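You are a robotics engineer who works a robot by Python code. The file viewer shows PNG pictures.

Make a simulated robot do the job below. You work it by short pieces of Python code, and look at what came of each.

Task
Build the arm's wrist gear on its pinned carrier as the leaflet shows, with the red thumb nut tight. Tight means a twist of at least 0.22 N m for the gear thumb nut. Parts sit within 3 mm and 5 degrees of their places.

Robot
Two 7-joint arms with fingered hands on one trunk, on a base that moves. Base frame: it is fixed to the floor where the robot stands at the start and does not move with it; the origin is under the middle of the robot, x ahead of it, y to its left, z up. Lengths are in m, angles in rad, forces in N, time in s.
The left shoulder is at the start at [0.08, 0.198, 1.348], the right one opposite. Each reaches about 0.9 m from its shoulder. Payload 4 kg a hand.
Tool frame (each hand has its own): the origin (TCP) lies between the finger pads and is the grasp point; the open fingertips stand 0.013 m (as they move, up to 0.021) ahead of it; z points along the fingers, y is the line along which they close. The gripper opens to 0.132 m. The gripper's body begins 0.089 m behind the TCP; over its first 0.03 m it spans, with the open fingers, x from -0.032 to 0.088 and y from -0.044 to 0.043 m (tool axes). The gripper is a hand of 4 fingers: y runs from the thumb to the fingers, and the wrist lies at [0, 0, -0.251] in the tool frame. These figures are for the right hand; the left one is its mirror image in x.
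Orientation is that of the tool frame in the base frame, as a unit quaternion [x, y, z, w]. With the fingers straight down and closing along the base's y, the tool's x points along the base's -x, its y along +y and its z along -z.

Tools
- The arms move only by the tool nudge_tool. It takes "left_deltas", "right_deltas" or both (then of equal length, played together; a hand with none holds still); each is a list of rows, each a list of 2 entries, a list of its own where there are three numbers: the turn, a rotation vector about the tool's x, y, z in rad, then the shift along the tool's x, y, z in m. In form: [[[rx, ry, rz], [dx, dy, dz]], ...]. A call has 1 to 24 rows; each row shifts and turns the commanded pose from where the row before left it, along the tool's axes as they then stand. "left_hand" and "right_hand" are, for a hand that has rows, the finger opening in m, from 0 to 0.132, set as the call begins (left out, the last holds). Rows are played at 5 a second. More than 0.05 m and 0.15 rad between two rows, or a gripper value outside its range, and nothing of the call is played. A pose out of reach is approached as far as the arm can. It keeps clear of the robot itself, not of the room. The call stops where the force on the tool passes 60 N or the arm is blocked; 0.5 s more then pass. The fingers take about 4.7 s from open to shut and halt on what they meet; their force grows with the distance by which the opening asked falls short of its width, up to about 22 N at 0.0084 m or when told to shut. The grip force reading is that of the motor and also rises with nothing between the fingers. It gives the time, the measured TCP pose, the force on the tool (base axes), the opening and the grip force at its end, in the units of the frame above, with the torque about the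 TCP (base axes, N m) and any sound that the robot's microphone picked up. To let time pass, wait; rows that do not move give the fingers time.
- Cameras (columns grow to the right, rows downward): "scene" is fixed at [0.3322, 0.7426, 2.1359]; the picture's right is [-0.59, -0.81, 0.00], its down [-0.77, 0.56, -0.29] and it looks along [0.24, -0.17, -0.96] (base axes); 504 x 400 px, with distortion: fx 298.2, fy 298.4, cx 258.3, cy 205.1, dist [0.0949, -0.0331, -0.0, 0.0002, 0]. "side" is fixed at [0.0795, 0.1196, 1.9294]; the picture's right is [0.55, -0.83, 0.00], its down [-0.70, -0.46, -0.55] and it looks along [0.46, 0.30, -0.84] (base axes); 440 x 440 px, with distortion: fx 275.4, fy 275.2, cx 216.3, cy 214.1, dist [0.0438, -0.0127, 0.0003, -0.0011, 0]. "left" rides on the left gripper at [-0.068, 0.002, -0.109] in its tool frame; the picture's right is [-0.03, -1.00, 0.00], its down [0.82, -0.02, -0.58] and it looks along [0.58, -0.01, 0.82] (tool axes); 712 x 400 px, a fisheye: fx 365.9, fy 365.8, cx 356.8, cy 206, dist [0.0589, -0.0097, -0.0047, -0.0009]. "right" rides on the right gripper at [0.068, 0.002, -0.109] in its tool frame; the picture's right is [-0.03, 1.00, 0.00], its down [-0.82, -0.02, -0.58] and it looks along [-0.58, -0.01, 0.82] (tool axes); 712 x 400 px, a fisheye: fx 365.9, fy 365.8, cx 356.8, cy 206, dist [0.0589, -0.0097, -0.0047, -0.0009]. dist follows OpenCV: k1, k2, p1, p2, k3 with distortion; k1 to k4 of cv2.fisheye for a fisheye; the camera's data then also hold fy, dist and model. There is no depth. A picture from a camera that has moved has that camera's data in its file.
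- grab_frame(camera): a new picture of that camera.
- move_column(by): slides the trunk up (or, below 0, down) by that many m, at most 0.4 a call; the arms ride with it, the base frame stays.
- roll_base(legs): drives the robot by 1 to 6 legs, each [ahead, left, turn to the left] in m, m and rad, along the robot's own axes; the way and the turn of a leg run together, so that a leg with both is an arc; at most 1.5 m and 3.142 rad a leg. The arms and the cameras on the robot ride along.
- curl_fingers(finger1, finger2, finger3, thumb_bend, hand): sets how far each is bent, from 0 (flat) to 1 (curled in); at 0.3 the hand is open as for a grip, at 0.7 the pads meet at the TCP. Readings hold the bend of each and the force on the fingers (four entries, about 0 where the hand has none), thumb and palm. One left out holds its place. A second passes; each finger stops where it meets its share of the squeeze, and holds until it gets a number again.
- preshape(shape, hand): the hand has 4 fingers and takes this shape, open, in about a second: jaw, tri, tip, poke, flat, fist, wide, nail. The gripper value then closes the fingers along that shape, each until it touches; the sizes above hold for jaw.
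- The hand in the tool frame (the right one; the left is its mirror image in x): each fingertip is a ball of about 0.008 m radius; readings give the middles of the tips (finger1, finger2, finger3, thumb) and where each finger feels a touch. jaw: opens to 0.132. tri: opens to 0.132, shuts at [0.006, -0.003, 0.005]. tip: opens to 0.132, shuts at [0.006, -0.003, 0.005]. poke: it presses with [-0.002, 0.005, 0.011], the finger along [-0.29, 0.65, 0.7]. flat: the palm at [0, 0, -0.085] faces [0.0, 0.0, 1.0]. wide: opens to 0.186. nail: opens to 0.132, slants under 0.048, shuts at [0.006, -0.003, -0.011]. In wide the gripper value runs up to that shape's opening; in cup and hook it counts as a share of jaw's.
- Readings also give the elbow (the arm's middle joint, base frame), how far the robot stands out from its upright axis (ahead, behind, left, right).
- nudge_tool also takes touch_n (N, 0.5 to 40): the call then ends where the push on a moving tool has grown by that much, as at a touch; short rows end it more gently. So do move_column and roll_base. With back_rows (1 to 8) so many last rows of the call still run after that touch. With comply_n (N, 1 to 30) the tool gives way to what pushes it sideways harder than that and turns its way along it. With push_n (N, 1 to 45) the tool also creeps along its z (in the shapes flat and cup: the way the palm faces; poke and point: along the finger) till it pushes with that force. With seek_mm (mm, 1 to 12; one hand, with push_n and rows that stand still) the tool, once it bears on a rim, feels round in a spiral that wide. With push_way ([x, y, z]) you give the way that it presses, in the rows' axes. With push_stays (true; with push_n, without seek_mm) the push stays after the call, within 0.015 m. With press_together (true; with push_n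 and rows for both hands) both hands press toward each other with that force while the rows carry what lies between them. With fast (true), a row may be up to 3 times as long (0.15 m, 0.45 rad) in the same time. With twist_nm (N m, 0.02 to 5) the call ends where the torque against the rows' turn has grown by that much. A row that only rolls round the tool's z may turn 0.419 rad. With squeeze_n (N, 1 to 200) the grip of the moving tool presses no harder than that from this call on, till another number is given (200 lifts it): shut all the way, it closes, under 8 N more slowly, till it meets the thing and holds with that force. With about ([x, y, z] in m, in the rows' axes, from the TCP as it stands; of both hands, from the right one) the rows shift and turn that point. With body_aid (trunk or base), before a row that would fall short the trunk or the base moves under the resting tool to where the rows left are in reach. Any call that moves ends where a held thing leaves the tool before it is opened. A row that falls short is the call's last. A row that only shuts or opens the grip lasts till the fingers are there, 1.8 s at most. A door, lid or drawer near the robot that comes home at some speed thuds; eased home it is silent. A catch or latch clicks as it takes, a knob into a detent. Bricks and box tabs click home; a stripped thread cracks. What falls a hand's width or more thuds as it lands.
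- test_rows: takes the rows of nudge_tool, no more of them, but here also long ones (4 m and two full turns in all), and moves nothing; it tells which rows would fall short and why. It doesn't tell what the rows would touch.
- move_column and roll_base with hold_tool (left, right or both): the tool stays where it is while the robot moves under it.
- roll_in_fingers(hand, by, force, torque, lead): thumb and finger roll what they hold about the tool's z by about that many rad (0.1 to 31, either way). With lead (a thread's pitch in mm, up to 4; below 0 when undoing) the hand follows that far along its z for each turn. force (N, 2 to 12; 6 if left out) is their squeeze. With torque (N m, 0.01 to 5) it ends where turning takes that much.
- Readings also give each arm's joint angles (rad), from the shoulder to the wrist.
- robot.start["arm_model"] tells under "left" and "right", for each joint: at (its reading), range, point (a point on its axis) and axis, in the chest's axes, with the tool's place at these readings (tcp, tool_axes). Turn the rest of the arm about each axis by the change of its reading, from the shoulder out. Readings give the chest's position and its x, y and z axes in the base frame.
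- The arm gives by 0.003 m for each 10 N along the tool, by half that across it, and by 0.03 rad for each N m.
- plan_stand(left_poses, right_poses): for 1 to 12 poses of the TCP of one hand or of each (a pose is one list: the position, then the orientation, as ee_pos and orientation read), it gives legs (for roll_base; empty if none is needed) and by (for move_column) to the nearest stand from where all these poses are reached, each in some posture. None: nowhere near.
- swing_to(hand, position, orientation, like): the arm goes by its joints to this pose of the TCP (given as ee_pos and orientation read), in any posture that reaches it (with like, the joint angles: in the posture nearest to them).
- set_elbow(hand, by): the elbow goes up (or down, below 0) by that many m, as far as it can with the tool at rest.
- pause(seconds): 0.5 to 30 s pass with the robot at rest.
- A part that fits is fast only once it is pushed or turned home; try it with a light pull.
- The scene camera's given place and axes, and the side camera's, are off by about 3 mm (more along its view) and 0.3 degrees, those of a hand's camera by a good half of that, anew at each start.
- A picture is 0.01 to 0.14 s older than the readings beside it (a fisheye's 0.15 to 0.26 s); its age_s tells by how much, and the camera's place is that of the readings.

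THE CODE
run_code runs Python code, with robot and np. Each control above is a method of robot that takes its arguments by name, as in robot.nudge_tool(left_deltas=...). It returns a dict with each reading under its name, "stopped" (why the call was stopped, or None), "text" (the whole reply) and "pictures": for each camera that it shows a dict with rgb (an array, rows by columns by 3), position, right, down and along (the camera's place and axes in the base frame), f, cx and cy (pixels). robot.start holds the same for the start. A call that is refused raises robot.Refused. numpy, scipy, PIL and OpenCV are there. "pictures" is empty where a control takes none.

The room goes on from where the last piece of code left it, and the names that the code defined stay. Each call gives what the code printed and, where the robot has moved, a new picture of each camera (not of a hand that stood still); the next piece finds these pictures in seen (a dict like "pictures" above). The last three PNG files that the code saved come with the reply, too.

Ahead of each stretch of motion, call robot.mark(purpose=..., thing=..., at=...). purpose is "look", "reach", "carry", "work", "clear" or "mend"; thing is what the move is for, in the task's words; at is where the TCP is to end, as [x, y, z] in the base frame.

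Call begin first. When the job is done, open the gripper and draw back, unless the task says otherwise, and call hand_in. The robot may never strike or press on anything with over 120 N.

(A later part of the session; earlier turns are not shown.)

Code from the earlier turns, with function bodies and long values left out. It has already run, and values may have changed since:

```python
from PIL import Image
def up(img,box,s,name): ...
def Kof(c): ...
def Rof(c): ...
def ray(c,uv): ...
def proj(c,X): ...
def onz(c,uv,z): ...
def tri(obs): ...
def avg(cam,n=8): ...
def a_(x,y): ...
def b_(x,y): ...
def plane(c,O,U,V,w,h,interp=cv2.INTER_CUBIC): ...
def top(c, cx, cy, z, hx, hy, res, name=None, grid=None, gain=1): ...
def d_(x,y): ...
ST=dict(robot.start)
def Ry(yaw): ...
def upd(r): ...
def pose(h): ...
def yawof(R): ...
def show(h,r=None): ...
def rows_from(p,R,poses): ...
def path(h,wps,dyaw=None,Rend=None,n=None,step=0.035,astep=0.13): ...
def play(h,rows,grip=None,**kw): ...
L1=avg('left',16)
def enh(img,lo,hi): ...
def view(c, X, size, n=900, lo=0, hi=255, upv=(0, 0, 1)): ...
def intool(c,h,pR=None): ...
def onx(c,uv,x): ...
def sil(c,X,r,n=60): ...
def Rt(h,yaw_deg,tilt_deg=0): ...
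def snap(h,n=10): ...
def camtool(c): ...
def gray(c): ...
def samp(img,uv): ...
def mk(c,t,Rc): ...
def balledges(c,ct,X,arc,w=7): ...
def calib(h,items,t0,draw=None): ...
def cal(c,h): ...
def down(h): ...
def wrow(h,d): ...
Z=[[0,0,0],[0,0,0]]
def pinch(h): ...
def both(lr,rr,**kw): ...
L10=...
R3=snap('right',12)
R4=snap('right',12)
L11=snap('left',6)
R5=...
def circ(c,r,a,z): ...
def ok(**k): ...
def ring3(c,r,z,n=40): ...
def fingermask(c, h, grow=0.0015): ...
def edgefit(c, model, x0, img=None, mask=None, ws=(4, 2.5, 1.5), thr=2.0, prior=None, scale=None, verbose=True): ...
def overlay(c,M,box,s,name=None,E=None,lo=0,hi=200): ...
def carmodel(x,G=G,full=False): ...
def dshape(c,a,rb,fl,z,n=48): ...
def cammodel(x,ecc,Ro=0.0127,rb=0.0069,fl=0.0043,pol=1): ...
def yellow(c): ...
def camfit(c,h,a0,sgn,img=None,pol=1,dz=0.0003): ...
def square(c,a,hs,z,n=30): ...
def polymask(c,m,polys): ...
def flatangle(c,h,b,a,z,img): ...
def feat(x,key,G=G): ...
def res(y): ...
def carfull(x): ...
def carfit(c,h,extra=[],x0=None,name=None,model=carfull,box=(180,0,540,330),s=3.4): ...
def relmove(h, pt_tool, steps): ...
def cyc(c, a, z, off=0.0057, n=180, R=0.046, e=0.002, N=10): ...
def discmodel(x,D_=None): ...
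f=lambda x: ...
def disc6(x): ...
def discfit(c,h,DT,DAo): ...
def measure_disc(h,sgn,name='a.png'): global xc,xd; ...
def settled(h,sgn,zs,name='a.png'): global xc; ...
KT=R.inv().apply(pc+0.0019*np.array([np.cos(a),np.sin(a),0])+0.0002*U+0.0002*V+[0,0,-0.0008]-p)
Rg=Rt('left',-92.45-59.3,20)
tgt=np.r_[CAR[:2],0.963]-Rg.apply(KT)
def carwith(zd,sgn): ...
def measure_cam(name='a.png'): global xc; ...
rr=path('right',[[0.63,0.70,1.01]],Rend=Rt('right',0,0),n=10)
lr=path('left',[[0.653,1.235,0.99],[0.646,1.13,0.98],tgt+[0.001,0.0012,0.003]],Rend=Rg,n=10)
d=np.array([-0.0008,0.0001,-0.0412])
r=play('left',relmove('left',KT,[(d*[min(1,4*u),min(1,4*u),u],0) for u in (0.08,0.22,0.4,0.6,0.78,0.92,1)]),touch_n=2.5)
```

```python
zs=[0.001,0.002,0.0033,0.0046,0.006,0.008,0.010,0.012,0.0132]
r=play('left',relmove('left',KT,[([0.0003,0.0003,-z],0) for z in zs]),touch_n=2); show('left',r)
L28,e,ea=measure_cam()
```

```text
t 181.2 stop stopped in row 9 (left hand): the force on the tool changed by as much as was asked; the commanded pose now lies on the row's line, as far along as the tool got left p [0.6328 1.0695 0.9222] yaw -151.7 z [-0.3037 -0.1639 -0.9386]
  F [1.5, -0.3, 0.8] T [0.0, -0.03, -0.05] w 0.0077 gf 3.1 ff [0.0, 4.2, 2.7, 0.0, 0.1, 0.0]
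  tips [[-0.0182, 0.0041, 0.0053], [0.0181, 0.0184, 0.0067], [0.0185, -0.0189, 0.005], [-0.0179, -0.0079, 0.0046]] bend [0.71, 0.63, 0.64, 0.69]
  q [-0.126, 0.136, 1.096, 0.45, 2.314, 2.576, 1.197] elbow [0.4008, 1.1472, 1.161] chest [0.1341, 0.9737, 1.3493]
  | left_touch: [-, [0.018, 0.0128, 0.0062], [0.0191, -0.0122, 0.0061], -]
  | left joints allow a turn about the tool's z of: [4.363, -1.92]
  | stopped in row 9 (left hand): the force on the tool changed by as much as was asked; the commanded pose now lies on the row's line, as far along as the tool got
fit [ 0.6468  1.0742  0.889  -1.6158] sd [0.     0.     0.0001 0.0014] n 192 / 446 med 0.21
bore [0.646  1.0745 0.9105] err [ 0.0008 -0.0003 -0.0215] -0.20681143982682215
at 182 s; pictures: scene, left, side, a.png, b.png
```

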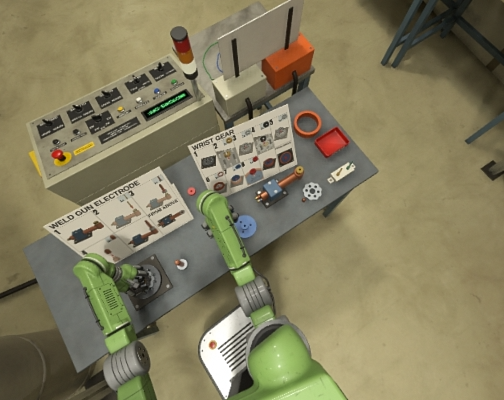

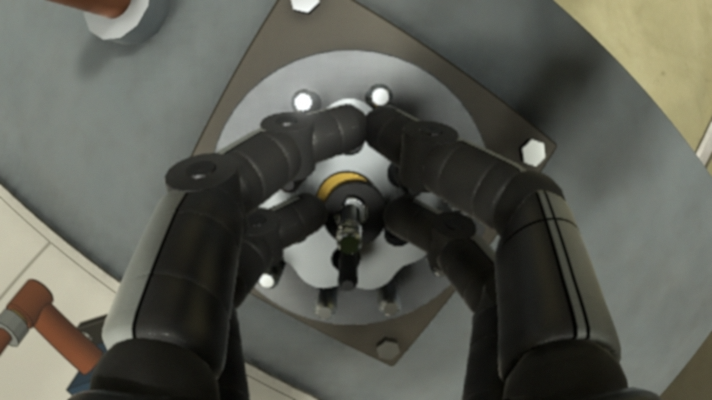

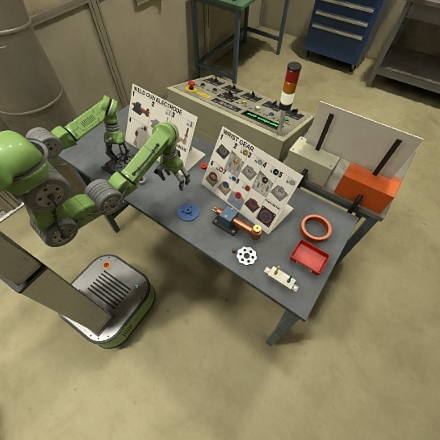

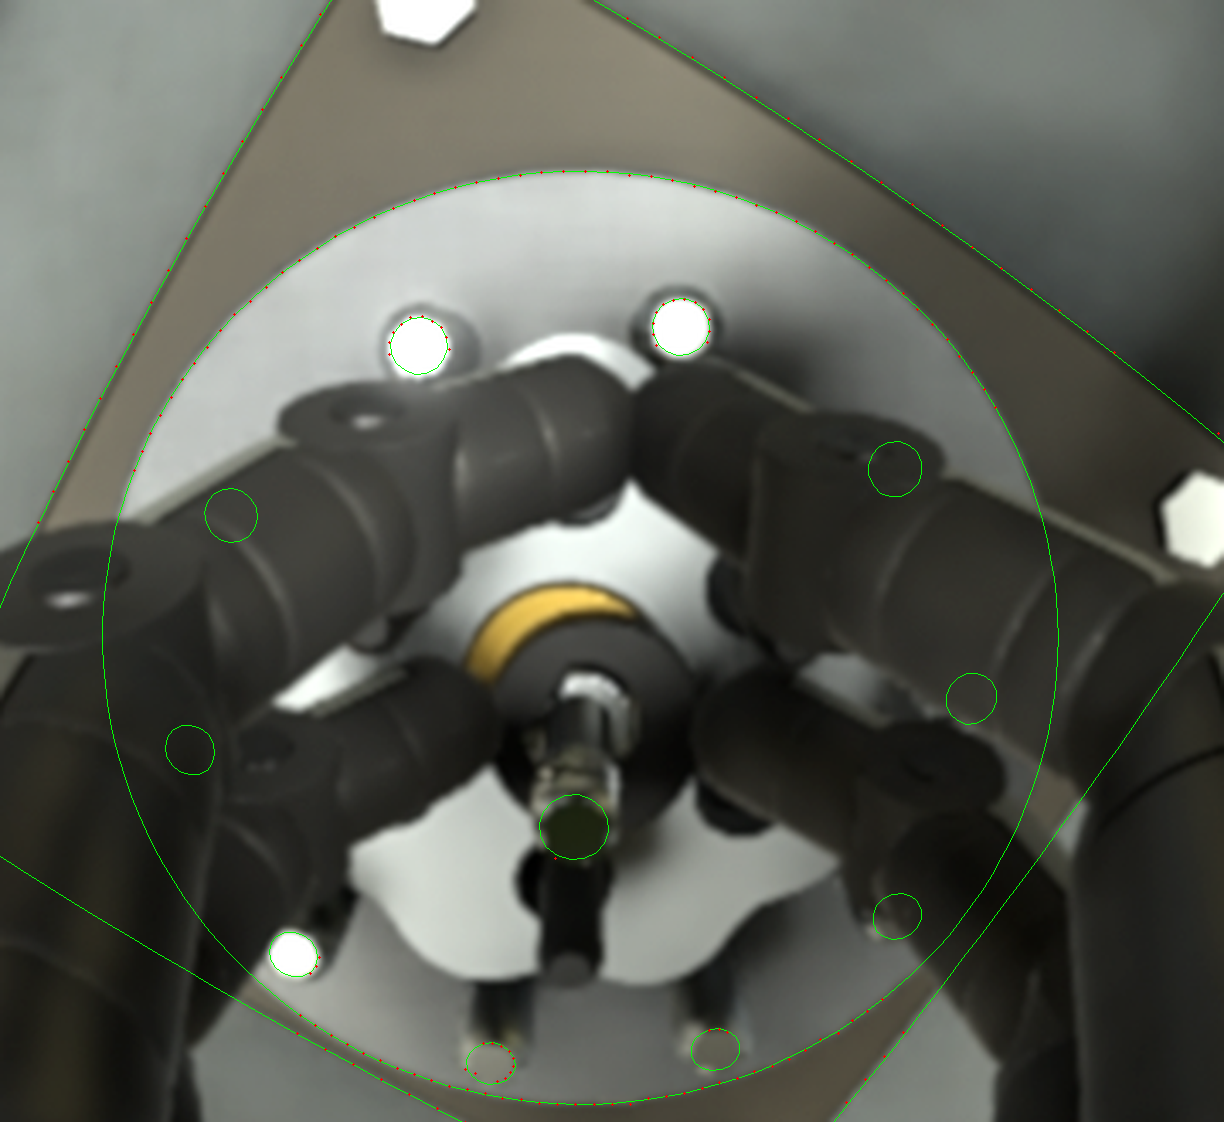

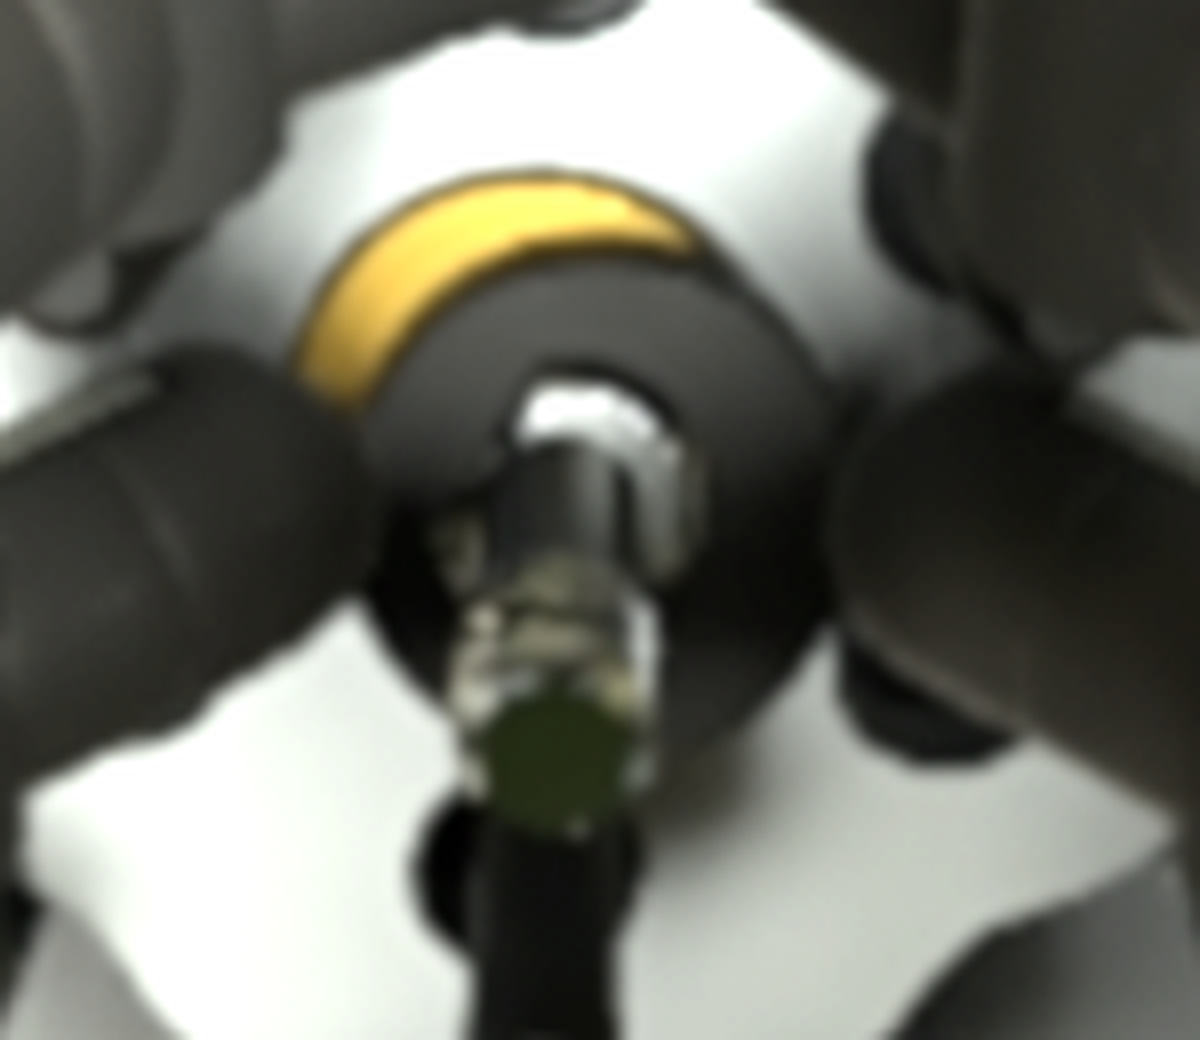

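```python
robot.mark(purpose='clear',thing='black eccentric cam',at=(pose('left')[0]+[0,0,0.05]).tolist())
r=upd(robot.curl_fingers(finger2=0.605,finger3=0.605,hand='left')); show('left',r)
r=play('left',relmove('left',KT,[([0,0,z],0) for z in (0.006,0.018,0.034,0.05)])); show('left',r)
L29=snap('left',10); up(enh(L29['rgb'],0,200),(280,120,430,250),8,'b.png')
W=Image.new('RGB',(1500,1000))
for i,c in enumerate([R3,R4,R5]):
    W.paste(top(cal(c,'right'),0.82,0.09,0.893,0.1,0.1,0.0004,None,0.02,1.5),(i*500,0))
for i,(c,h) in enumerate([(L1,'left'),(L10,'left'),(L11,'left')]):
    x,E=edgefit(cal(c,h),lambda y:discmodel([y[0],y[1],0.87,y[2]]),[0.55,0.279,np.radians(48)],mask=fingermask(c,h),ws=(8,5,3,2)); print(np.degrees(x[2]))
    W.paste(top(cal(c,h),0.58,0.28,0.87,0.1,0.1,0.0004,None,0.02,1.2),(i*500,500))
W.save('a.png')
```

```text
t 182.8 stop None left p [0.6328 1.0698 0.9221] yaw -151.5 z [-0.3037 -0.1644 -0.9385]
  F [-0.3, 0.3, 0.8] T [-0.01, -0.02, -0.02] w 0.0 gf 0.1 ff [0.1, 0.0, 0.0, 0.1, 0.0, 0.1]
  tips [[-0.0182, 0.0041, 0.0053], [0.0181, 0.0247, 0.0051], [0.0184, -0.0243, 0.0055], [-0.0179, -0.0079, 0.0046]] bend [0.71, 0.6, 0.6, 0.69]
  q [-0.126, 0.14, 1.094, 0.45, 2.316, 2.576, 1.197] elbow [0.4008, 1.1472, 1.161] chest [0.1338, 0.9738, 1.3493]
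t 184.1 stop None left p [0.6337 1.0677 0.9723] yaw -151.5 z [-0.3037 -0.1644 -0.9385]
  F [-0.1, 0.9, 1.0] T [0.01, -0.02, 0.02] w 0.0 gf 0.0 ff [0.1, 0.0, 0.0, 0.0, 0.0, 0.1]
  tips [[-0.0182, 0.0041, 0.0053], [0.0181, 0.0247, 0.0051], [0.0184, -0.0243, 0.0055], [-0.0179, -0.0079, 0.0046]] bend [0.71, 0.6, 0.6, 0.69]
  q [-0.127, 0.134, 1.293, 0.3, 2.231, 2.683, 1.121] elbow [0.4029, 1.1513, 1.1973] chest [0.1341, 0.9731, 1.3522]
  | left joints allow a turn about the tool's z of: [4.189, -1.92]
fit [0.552  0.2815 0.826 ] sd [0.0001 0.0001 0.0036] n 211 / 340 med 0.299
47.32503755002037
fit [0.5511 0.2811 0.8254] sd [0.0001 0.0001 0.0038] n 103 / 340 med 0.19
47.29302055423535
fit [0.5496 0.2802 0.8299] sd [0.0001 0.0001 0.0057] n 164 / 340 med 0.208
47.55055691698561
at 184 s; pictures: scene, left, side, b.png, a.png
```

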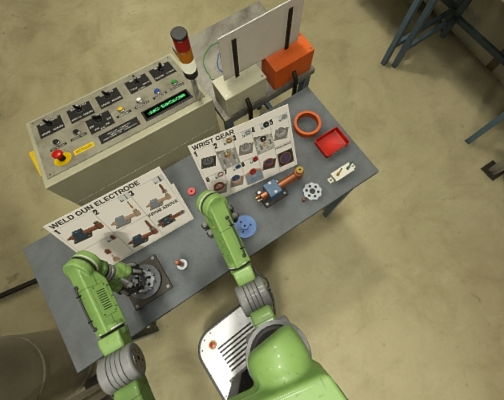

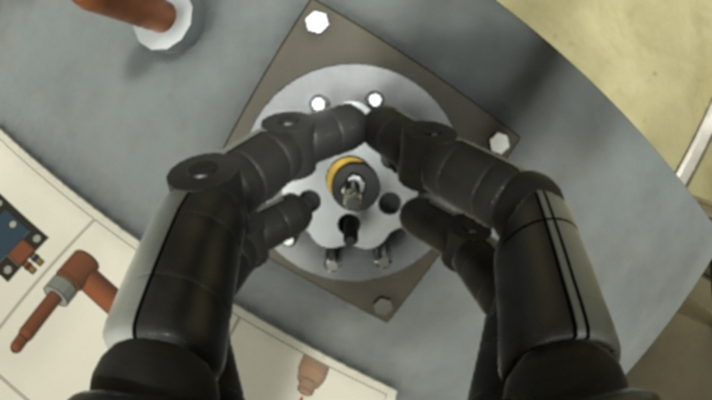

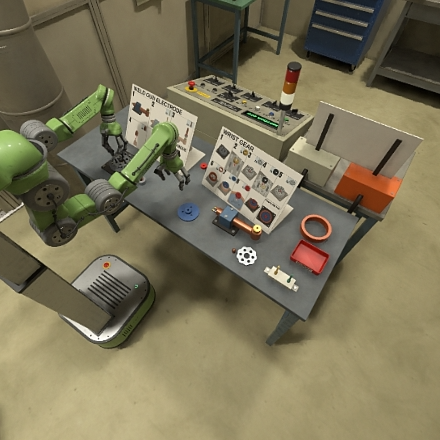

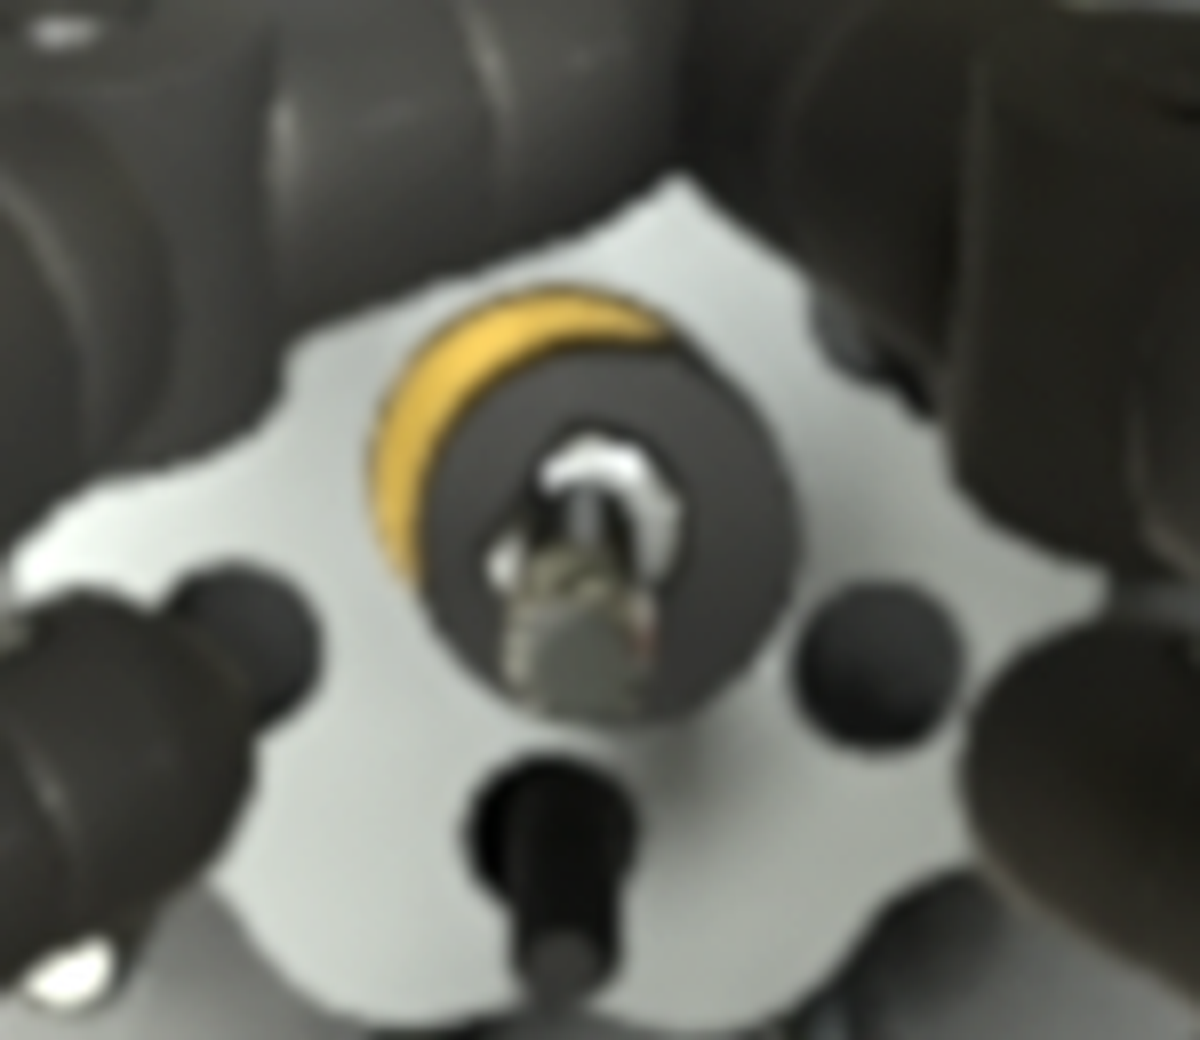

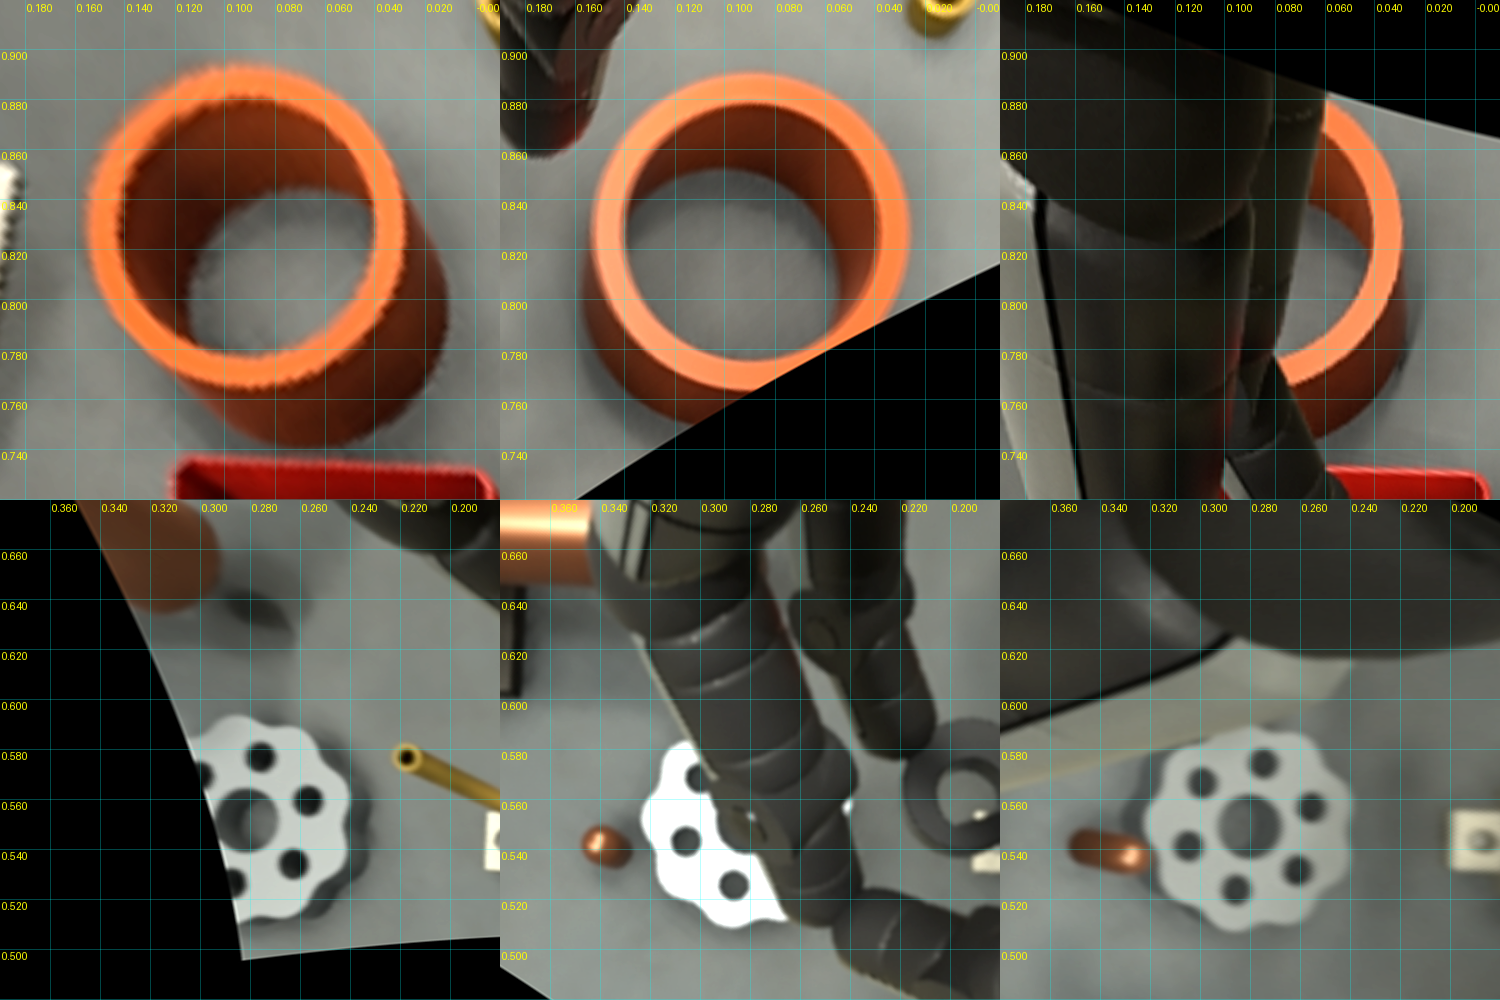

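```python
DB=np.array([0.551,0.281,0.870,np.radians(47.4)])
RgL=Rt('left',47.4+240+40-90,0)
lr=path('left',[[0.585,1.03,0.995],[0.515,0.972,0.995]],Rend=RgL,n=8); ok(left_deltas=lr)
robot.mark(purpose='reach',thing='second cycloid disc',at=[0.551,0.281,0.875])
r=play('left',lr,grip=0.090); show('left',r)
assert not r['stopped'] and 'out of reach' not in r['text']
r=upd(robot.roll_base(legs=[[0.032,-0.692,0]])); show('left',r); show('right'); print(ST['robot x, y, heading'])
L30=snap('left',8); R30=snap('right',8)
x,E=edgefit(cal(L30,'left'),discmodel,DB,mask=fingermask(L30,'left'),ws=(8,5,3,2)); print(np.degrees(x[3]))
overlay(cal(L30,'left'),discmodel(x),(180,0,540,300),3.5,'a.png',E)
```

```text
t 186.0 stop None left p [0.5138 0.9727 0.9957] yaw -122.8 z [-0.0037  0.0026 -1.    ]
  F [0.2, -0.2, -0.5] T [0.02, -0.01, 0.03] w 0.0862 gf 0.1 ff [0.0, 0.1, 0.0, 0.0, 0.0, 0.1]
  tips [[-0.0173, 0.0524, 0.0053], [0.0188, 0.0534, 0.0047], [0.0175, -0.0526, 0.0054], [-0.0175, -0.0532, 0.0048]] bend [0.43, 0.43, 0.43, 0.45]
  q [-0.585, -0.557, 1.545, 1.03, 1.972, 2.723, 1.981] elbow [0.2709, 1.1331, 1.15] chest [0.1331, 0.9739, 1.3527]
  | left joints allow a turn about the tool's z of: [5.061, -1.047]
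t 190.8 stop None left p [0.5515 0.2724 0.9961] yaw -122.8 z [ 0.  0. -1.]
  F [0.0, -0.1, -0.1] T [0.02, 0.0, 0.0] w 0.0862 gf 0.0 ff [0.1, 0.1, 0.0, 0.0, 0.1, 0.1]
  tips [[-0.0173, 0.0524, 0.0053], [0.0188, 0.0534, 0.0047], [0.0175, -0.0526, 0.0054], [-0.0175, -0.0532, 0.0048]] bend [0.43, 0.43, 0.43, 0.45]
  q [-0.583, -0.559, 1.539, 1.04, 1.977, 2.717, 1.981] elbow [0.3052, 0.432, 1.1496] chest [0.1703, 0.2714, 1.3545]
t 190.8 stop None right p [ 0.6648 -0.0009  1.0096] yaw -0.2 z [-0.004  0.    -1.   ]
  F [0.8, -0.8, -0.3] T [0.0, 0.0, 0.01] w 0.0807 gf 0.0 ff [0.0, 0.1, 0.1, 0.0, 0.0, 0.0]
  tips [[0.0185, 0.0497, 0.0051], [-0.0183, 0.0501, 0.0045], [-0.0179, -0.049, 0.0041], [0.0185, -0.0489, 0.0053]] bend [0.45, 0.45, 0.45, 0.46]
  q [0.188, -0.25, 1.482, 0.764, 2.025, 2.66, 0.278] elbow [0.3737, 0.0541, 1.1727] chest [0.1703, 0.2714, 1.3545]
[0.1697, 0.2756, 0.005]
fit [0.5526 0.2791 0.8706 0.8275] sd [0.     0.     0.0002 0.0018] n 340 / 340 med 0.201
47.414202786926005
at 191 s; pictures: scene, right, left, side, a.png
```

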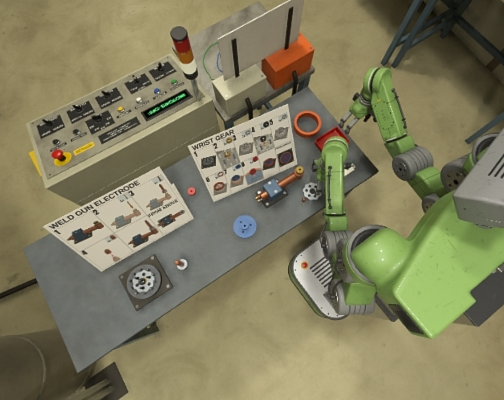

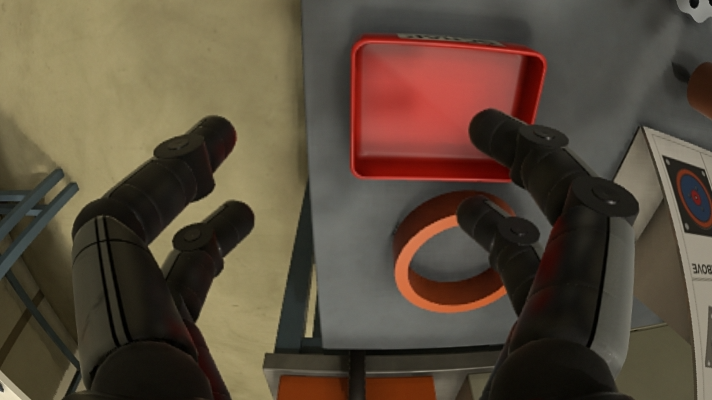

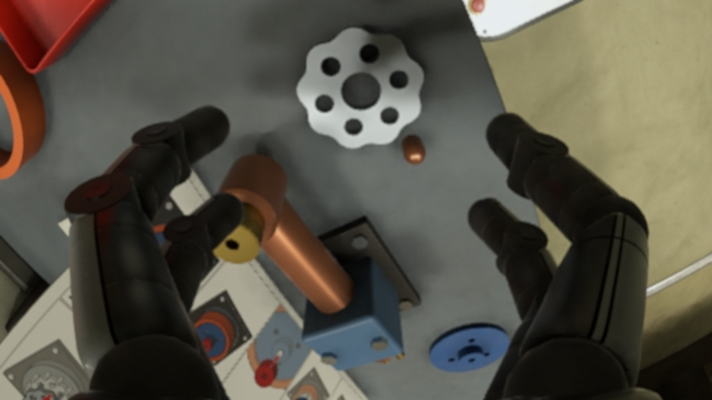

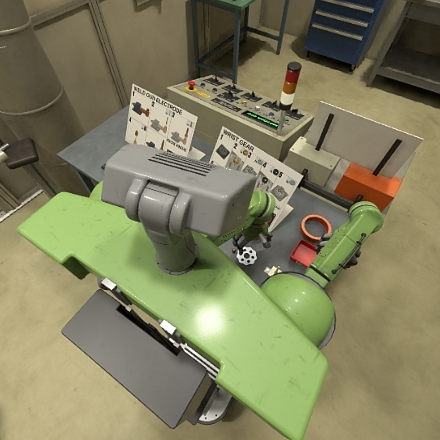

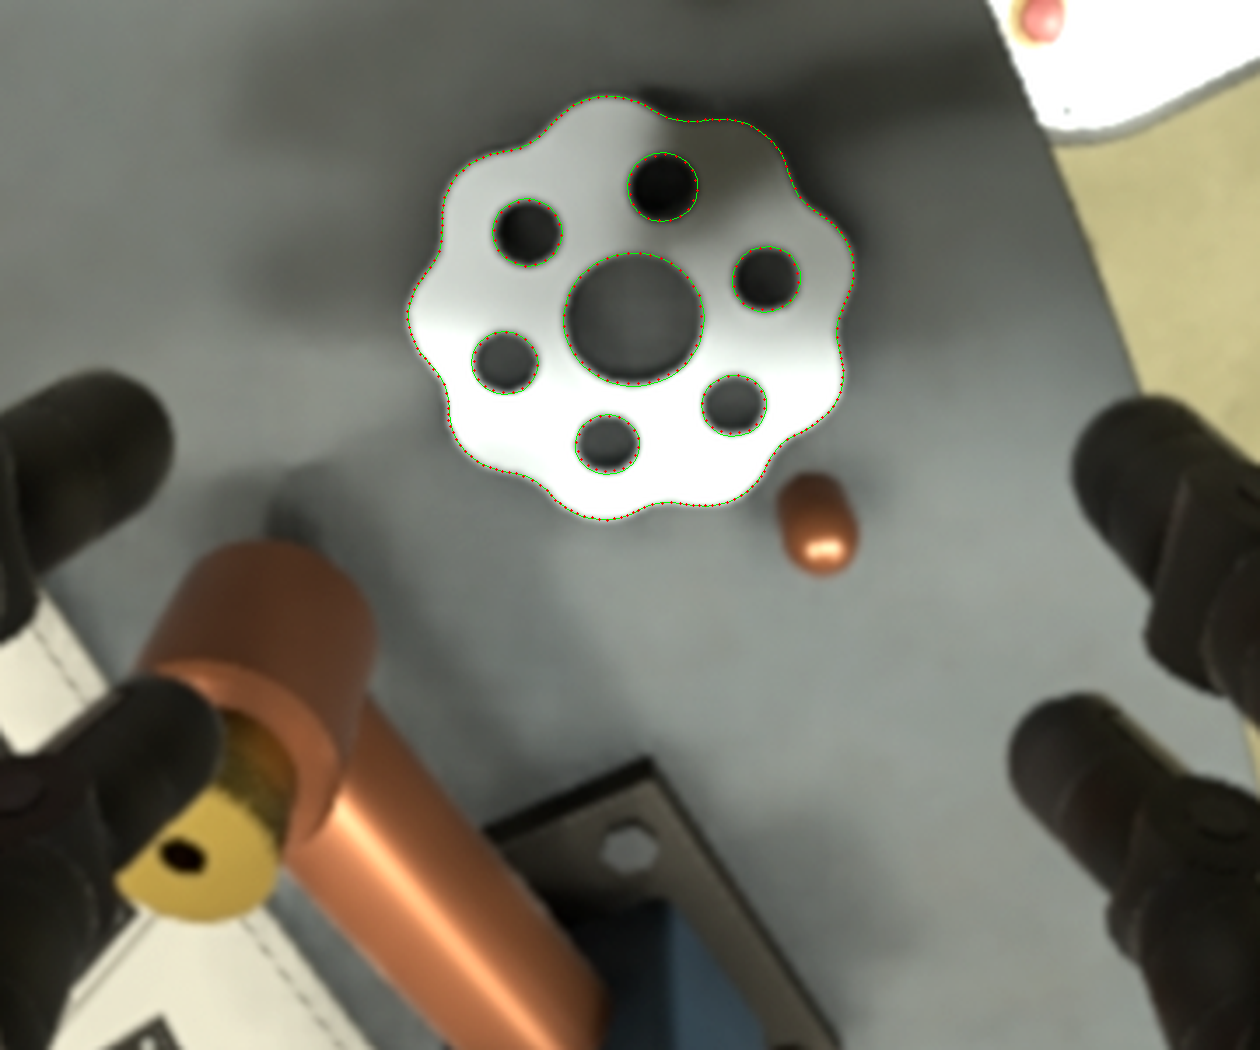

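```python
DB=x.copy()
tl=np.r_[DB[:2],0.897]-RgL.apply([0,0.001,0]); RgR=Rt('right',0,0); tr=np.array([0.827,0.091,0.925])
lr=path('left',[tl+[0,0,0.06],tl],Rend=RgL,n=10); rr=path('right',[[0.79,0.07,0.965],tr],Rend=RgR,n=10); ok(left_deltas=lr,right_deltas=rr)
r=both(lr,rr,right_hand=0.132); show('left',r); show('right')
L31=snap('left',8); R31=snap('right',8)
x,E=edgefit(cal(L31,'left'),discmodel,DB,mask=fingermask(L31,'left'),ws=(8,5,3,2)); print(np.degrees(x[3])); DB=x.copy()
overlay(cal(L31,'left'),discmodel(x),(180,0,540,300),3,'a.png',E)
def ringmodel(x): return [(ring3(x,x[3],x[2],120),1),(ring3(x,x[4],x[2],100),-1)]
xr,E=edgefit(cal(R31,'right'),ringmodel,[0.827,0.091,0.893,0.0637,0.0515],img=R31['rgb'][...,0].astype(float),mask=fingermask(R31,'right'),ws=(8,5,3,2),prior=lambda y:[(y[2]-0.893)/0.001])
overlay(cal(R31,'right'),ringmodel(xr),(130,0,590,300),3,'b.png',E)
```

```text
t 193.4 stop None left p [0.5505 0.2807 0.8976] yaw -122.8 z [-0.0008 -0.0027 -1.    ]
  F [-0.1, -0.1, -0.1] T [0.01, 0.0, 0.02] w 0.0862 gf 0.0 ff [0.0, 0.0, 0.0, 0.1, 0.0, 0.1]
  tips [[-0.0173, 0.0524, 0.0053], [0.0188, 0.0534, 0.0047], [0.0175, -0.0526, 0.0054], [-0.0175, -0.0532, 0.0048]] bend [0.43, 0.43, 0.43, 0.45]
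  q [-0.569, -0.515, 1.223, 1.145, 2.269, 2.347, 2.258] elbow [0.2907, 0.4444, 1.1002] chest [0.1701, 0.2737, 1.3497]
  | left joints allow a turn about the tool's z of: [5.411, -1.047]
  | right joints allow a turn about the tool's z of: [2.094, -4.014]
t 193.4 stop None right p [0.8262 0.0916 0.9268] yaw -0.2 z [ 0.002 -0.    -1.   ]
  F [0.1, -0.1, 0.1] T [-0.01, -0.02, -0.01] w 0.132 gf 0.1 ff [0.1, 0.0, 0.1, 0.0, 0.1, 0.0]
  tips [[0.0185, 0.0736, 0.0044], [-0.0185, 0.0737, 0.0062], [-0.0188, -0.0744, 0.0059], [0.0187, -0.0741, 0.0046]] bend [0.3, 0.3, 0.3, 0.3]
  q [-0.021, 0.639, 0.522, 0.522, 2.44, 2.07, 0.902] elbow [0.5151, 0.0835, 1.1783] chest [0.1701, 0.2737, 1.3497]
fit [0.5509 0.2813 0.8698 0.8285] sd [0.     0.     0.0001 0.0011] n 325 / 340 med 0.201
47.47159071188825
fit [0.827  0.0926 0.893  0.0632 0.0518] sd [0.0002 0.     0.0004 0.0002 0.0001] n 207 / 220 med 0.209
at 193 s; pictures: scene, right, left, side, a.png, b.png
```

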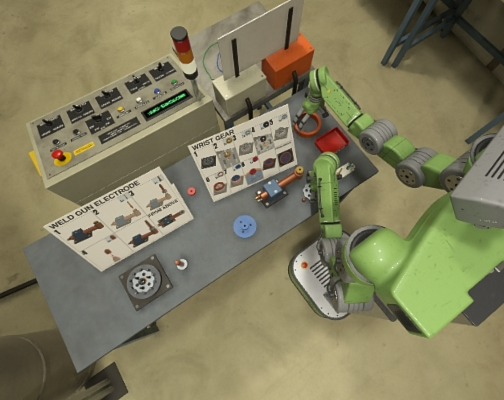

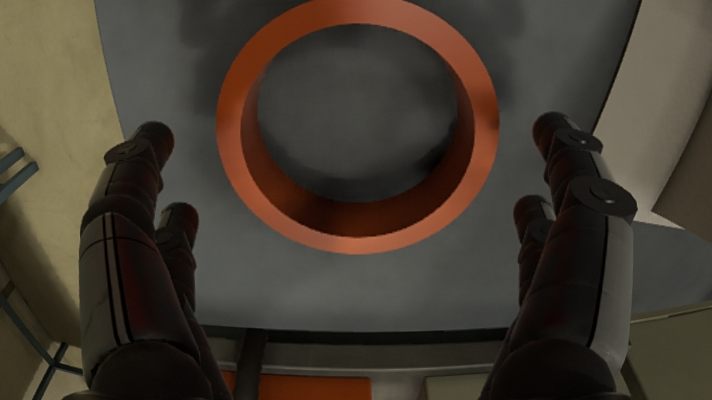

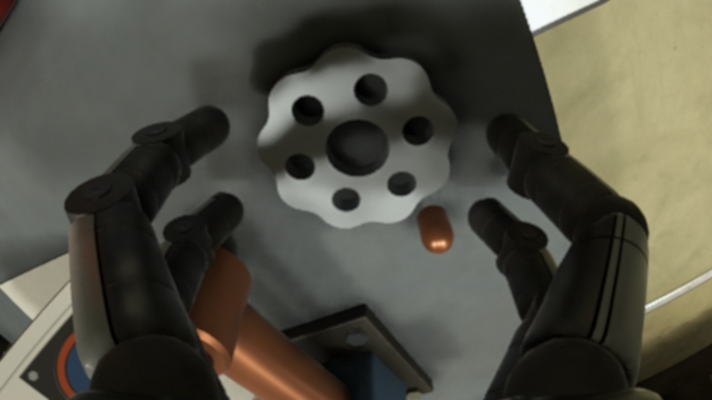

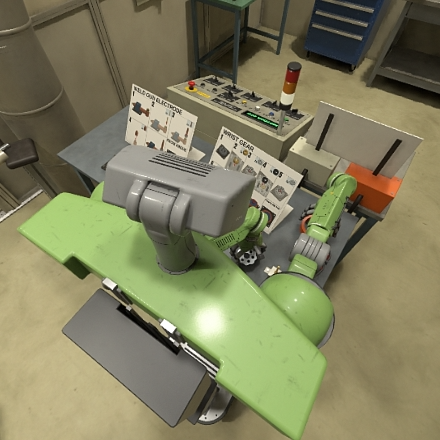

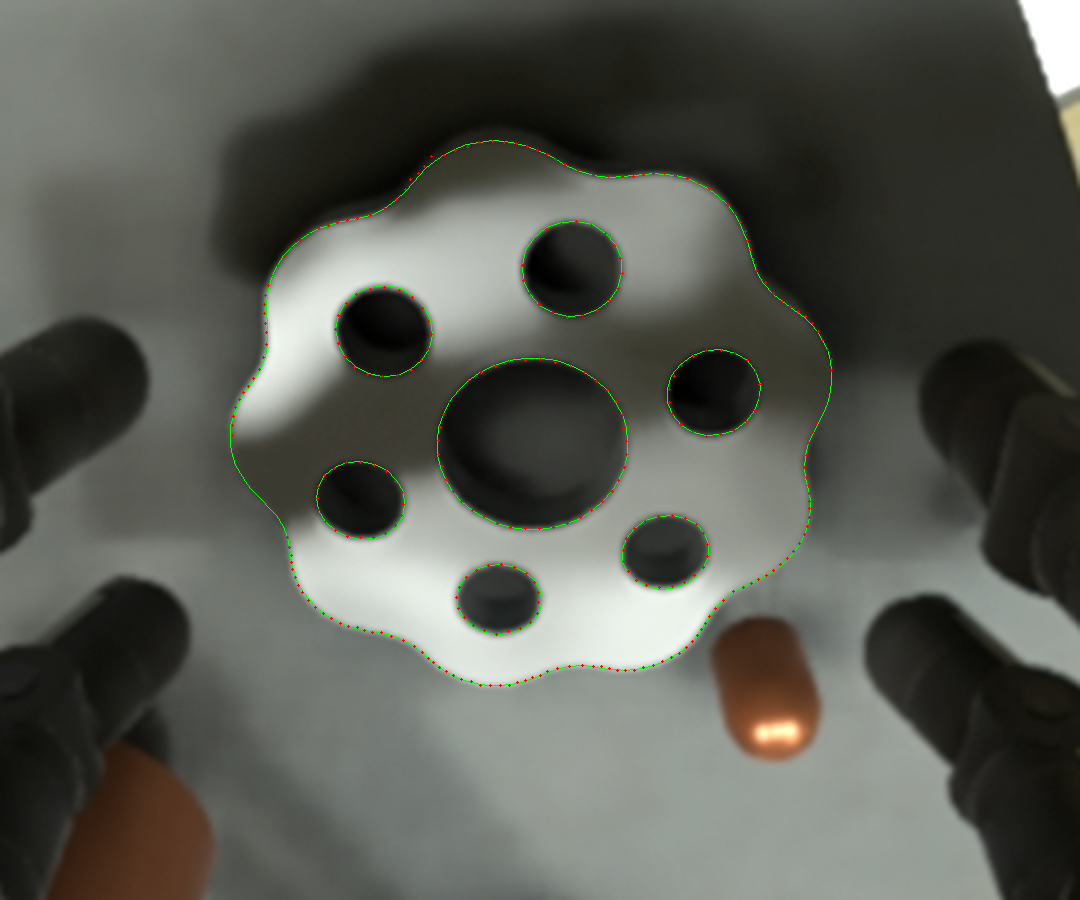

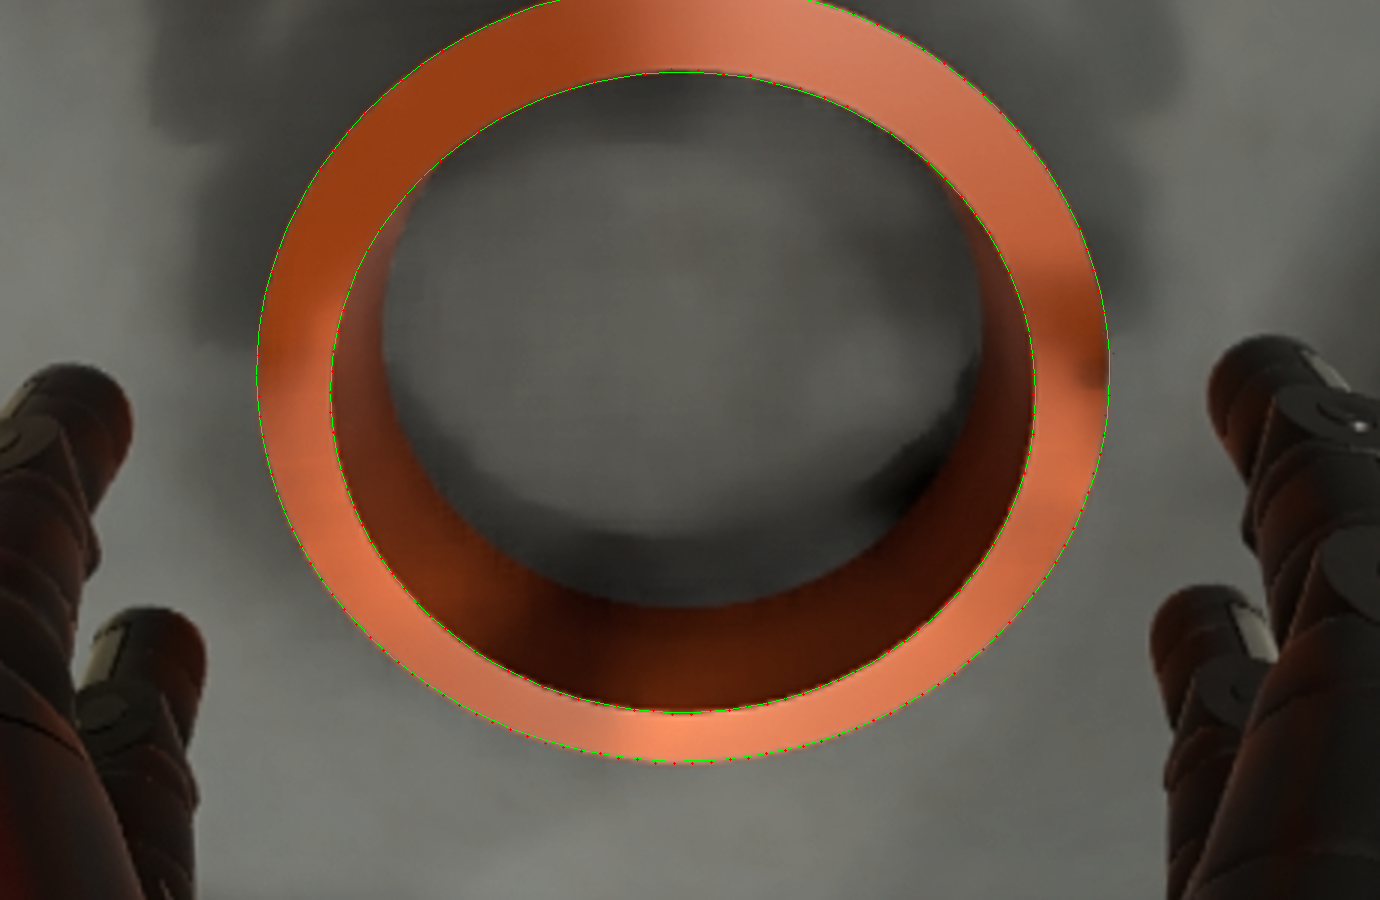

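```python
f3=lambda y: ringmodel([y[0],y[1],0.860+y[2],y[3],y[4]])+[(ring3(y,y[4],0.860,60),-1,np.cos(np.linspace(0,2*np.pi,60,endpoint=False))>0)]
im_=R31['rgb'].astype(float); y_,E=edgefit(cal(R31,'right'),f3,[0.827,0.0926,0.032,0.0632,0.0518],img=im_[...,0]-im_[...,2],mask=fingermask(R31,'right'),ws=(6,4,3,2))
RING=y_[2:].copy()
tl=np.r_[DB[:2],DB[2]+0.0052]-RgL.apply([0,0.0005,0]); tr=np.array([y_[0],y_[1],0.860+y_[2]-0.004])
def descend(h,t,Rg,us=(0.12,0.38,0.66,0.88,1)):
    p,R=pose(h); return rows_from(p,R,[(p+(t-p)*np.array([min(1,3*u),min(1,3*u),u]),Rg) for u in us])
lr=descend('left',tl,RgL);rr=descend('right',tr,RgR); ok(left_deltas=lr,right_deltas=rr)
r=both(lr,rr,touch_n=4); show('left',r); show('right')
L32=snap('left',6); x,E=edgefit(cal(L32,'left'),discmodel,DB,mask=fingermask(L32,'left'),ws=(8,5,3,2)); p,R=L32['pose']; dt=R.inv().apply(x[:3]-p); print('disc in tool',dt)
if not r['stopped'] and 0.0035<dt[2]<0.0062:
    r=both([Z]*4,[Z]*4,left_hand=0.05,right_hand=0.10,squeeze_n=14); show('left',r); show('right')
L33=snap('left',6); R33=snap('right',6)
x,E=edgefit(cal(L33,'left'),disc6,np.r_[x,0,0],mask=fingermask(L33,'left'),ws=(8,5,3,2)); p,R=L33['pose']; print('disc in tool',R.inv().apply(x[:3]-p))
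overlay(cal(L33,'left'),disc6(x),(180,0,540,300),3,'a.png',E)
```

```text
fit [0.8276 0.0925 0.0318 0.0637 0.0523] sd [0.0001 0.     0.0001 0.0001 0.    ] n 238 / 280 med 0.204
t 195.4 stop None left p [0.5517 0.281  0.875 ] yaw -122.4 z [-0.0027  0.0008 -1.    ]
  F [0.0, 0.0, 0.8] T [-0.01, 0.01, 0.0] w 0.0862 gf 0.0 ff [0.0, 0.1, 0.1, 0.0, 0.0, 0.1]
  tips [[-0.0173, 0.0524, 0.0053], [0.0188, 0.0534, 0.0047], [0.0175, -0.0526, 0.0054], [-0.0175, -0.0532, 0.0048]] bend [0.43, 0.43, 0.43, 0.45]
  q [-0.565, -0.489, 1.141, 1.157, 2.318, 2.274, 2.314] elbow [0.2914, 0.4436, 1.0876] chest [0.1705, 0.2737, 1.3497]
  | left joints allow a turn about the tool's z of: [5.411, -0.873]
  | right joints allow a turn about the tool's z of: [2.094, -4.014]
t 195.4 stop None right p [0.8266 0.0933 0.8865] yaw 0.2 z [ 0.  0. -1.]
  F [-0.2, 0.4, 0.0] T [0.01, -0.01, -0.02] w 0.132 gf 0.1 ff [0.0, 0.0, 0.1, 0.0, 0.0, 0.0]
  tips [[0.0185, 0.0736, 0.0044], [-0.0185, 0.0737, 0.0062], [-0.0188, -0.0744, 0.0059], [0.0187, -0.0741, 0.0046]] bend [0.3, 0.3, 0.3, 0.3]
  q [-0.023, 0.681, 0.391, 0.515, 2.517, 1.929, 0.97] elbow [0.5191, 0.0851, 1.1734] chest [0.1705, 0.2737, 1.3497]
fit [0.5528 0.281  0.87   0.826 ] sd [0.     0.     0.0001 0.001 ] n 334 / 340 med 0.201
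disc in tool [0.0006 0.001  0.005 ]
t 197.2 stop None left p [0.5519 0.281  0.8751] yaw -122.4 z [-0.0027  0.0008 -1.    ]
  F [0.5, 0.2, 0.7] T [0.05, -0.05, -0.03] w 0.069 gf 14.3 ff [10.9, 11.2, 12.8, 0.1, 8.3, 0.0]
  tips [[-0.0182, 0.0406, 0.0042], [0.0172, 0.0415, 0.005], [0.0185, -0.0443, 0.0051], [-0.0193, -0.0443, 0.0047]] bend [0.5, 0.5, 0.48, 0.49]
  q [-0.567, -0.489, 1.141, 1.155, 2.318, 2.274, 2.314] elbow [0.2914, 0.4436, 1.0876] chest [0.1706, 0.2738, 1.3497]
  | left_touch: [[-0.0177, 0.0353, 0.0052], [0.0173, 0.036, 0.006], [0.0165, -0.0385, 0.0056], [-0.0165, -0.0394, 0.005]]
  | right_touch: [[0.0166, 0.0599, 0.005], [-0.0163, 0.0595, 0.0063], [-0.0158, -0.0599, 0.0042], [0.0178, -0.0599, -0.0002]]
  | left joints allow a turn about the tool's z of: [5.411, -0.873]
  | right joints allow a turn about the tool's z of: [2.094, -4.014]
t 197.2 stop None right p [0.8267 0.0936 0.8865] yaw 0.2 z [-0.002 -0.    -1.   ]
  F [0.5, 0.9, -0.8] T [-0.01, 0.11, 0.0] w 0.1169 gf 14.5 ff [12.0, 11.7, 11.7, 0.0, 10.6, 0.0]
  tips [[0.018, 0.0652, 0.0064], [-0.018, 0.064, 0.0058], [-0.0174, -0.0658, 0.0059], [0.0188, -0.0659, 0.0061]] bend [0.35, 0.36, 0.35, 0.35]
  q [-0.024, 0.689, 0.384, 0.508, 2.517, 1.927, 0.972] elbow [0.5205, 0.0861, 1.1697] chest [0.1706, 0.2738, 1.3497]
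fit [ 0.5521  0.2815  0.8703  0.8318 -0.0069  0.0055] sd [0.     0.     0.0001 0.001  0.0019 0.0018] n 285 / 340 med 0.194
disc in tool [ 0.0005 -0.0001  0.0048]
at 197 s; pictures: scene, right, left, side, a.png
```

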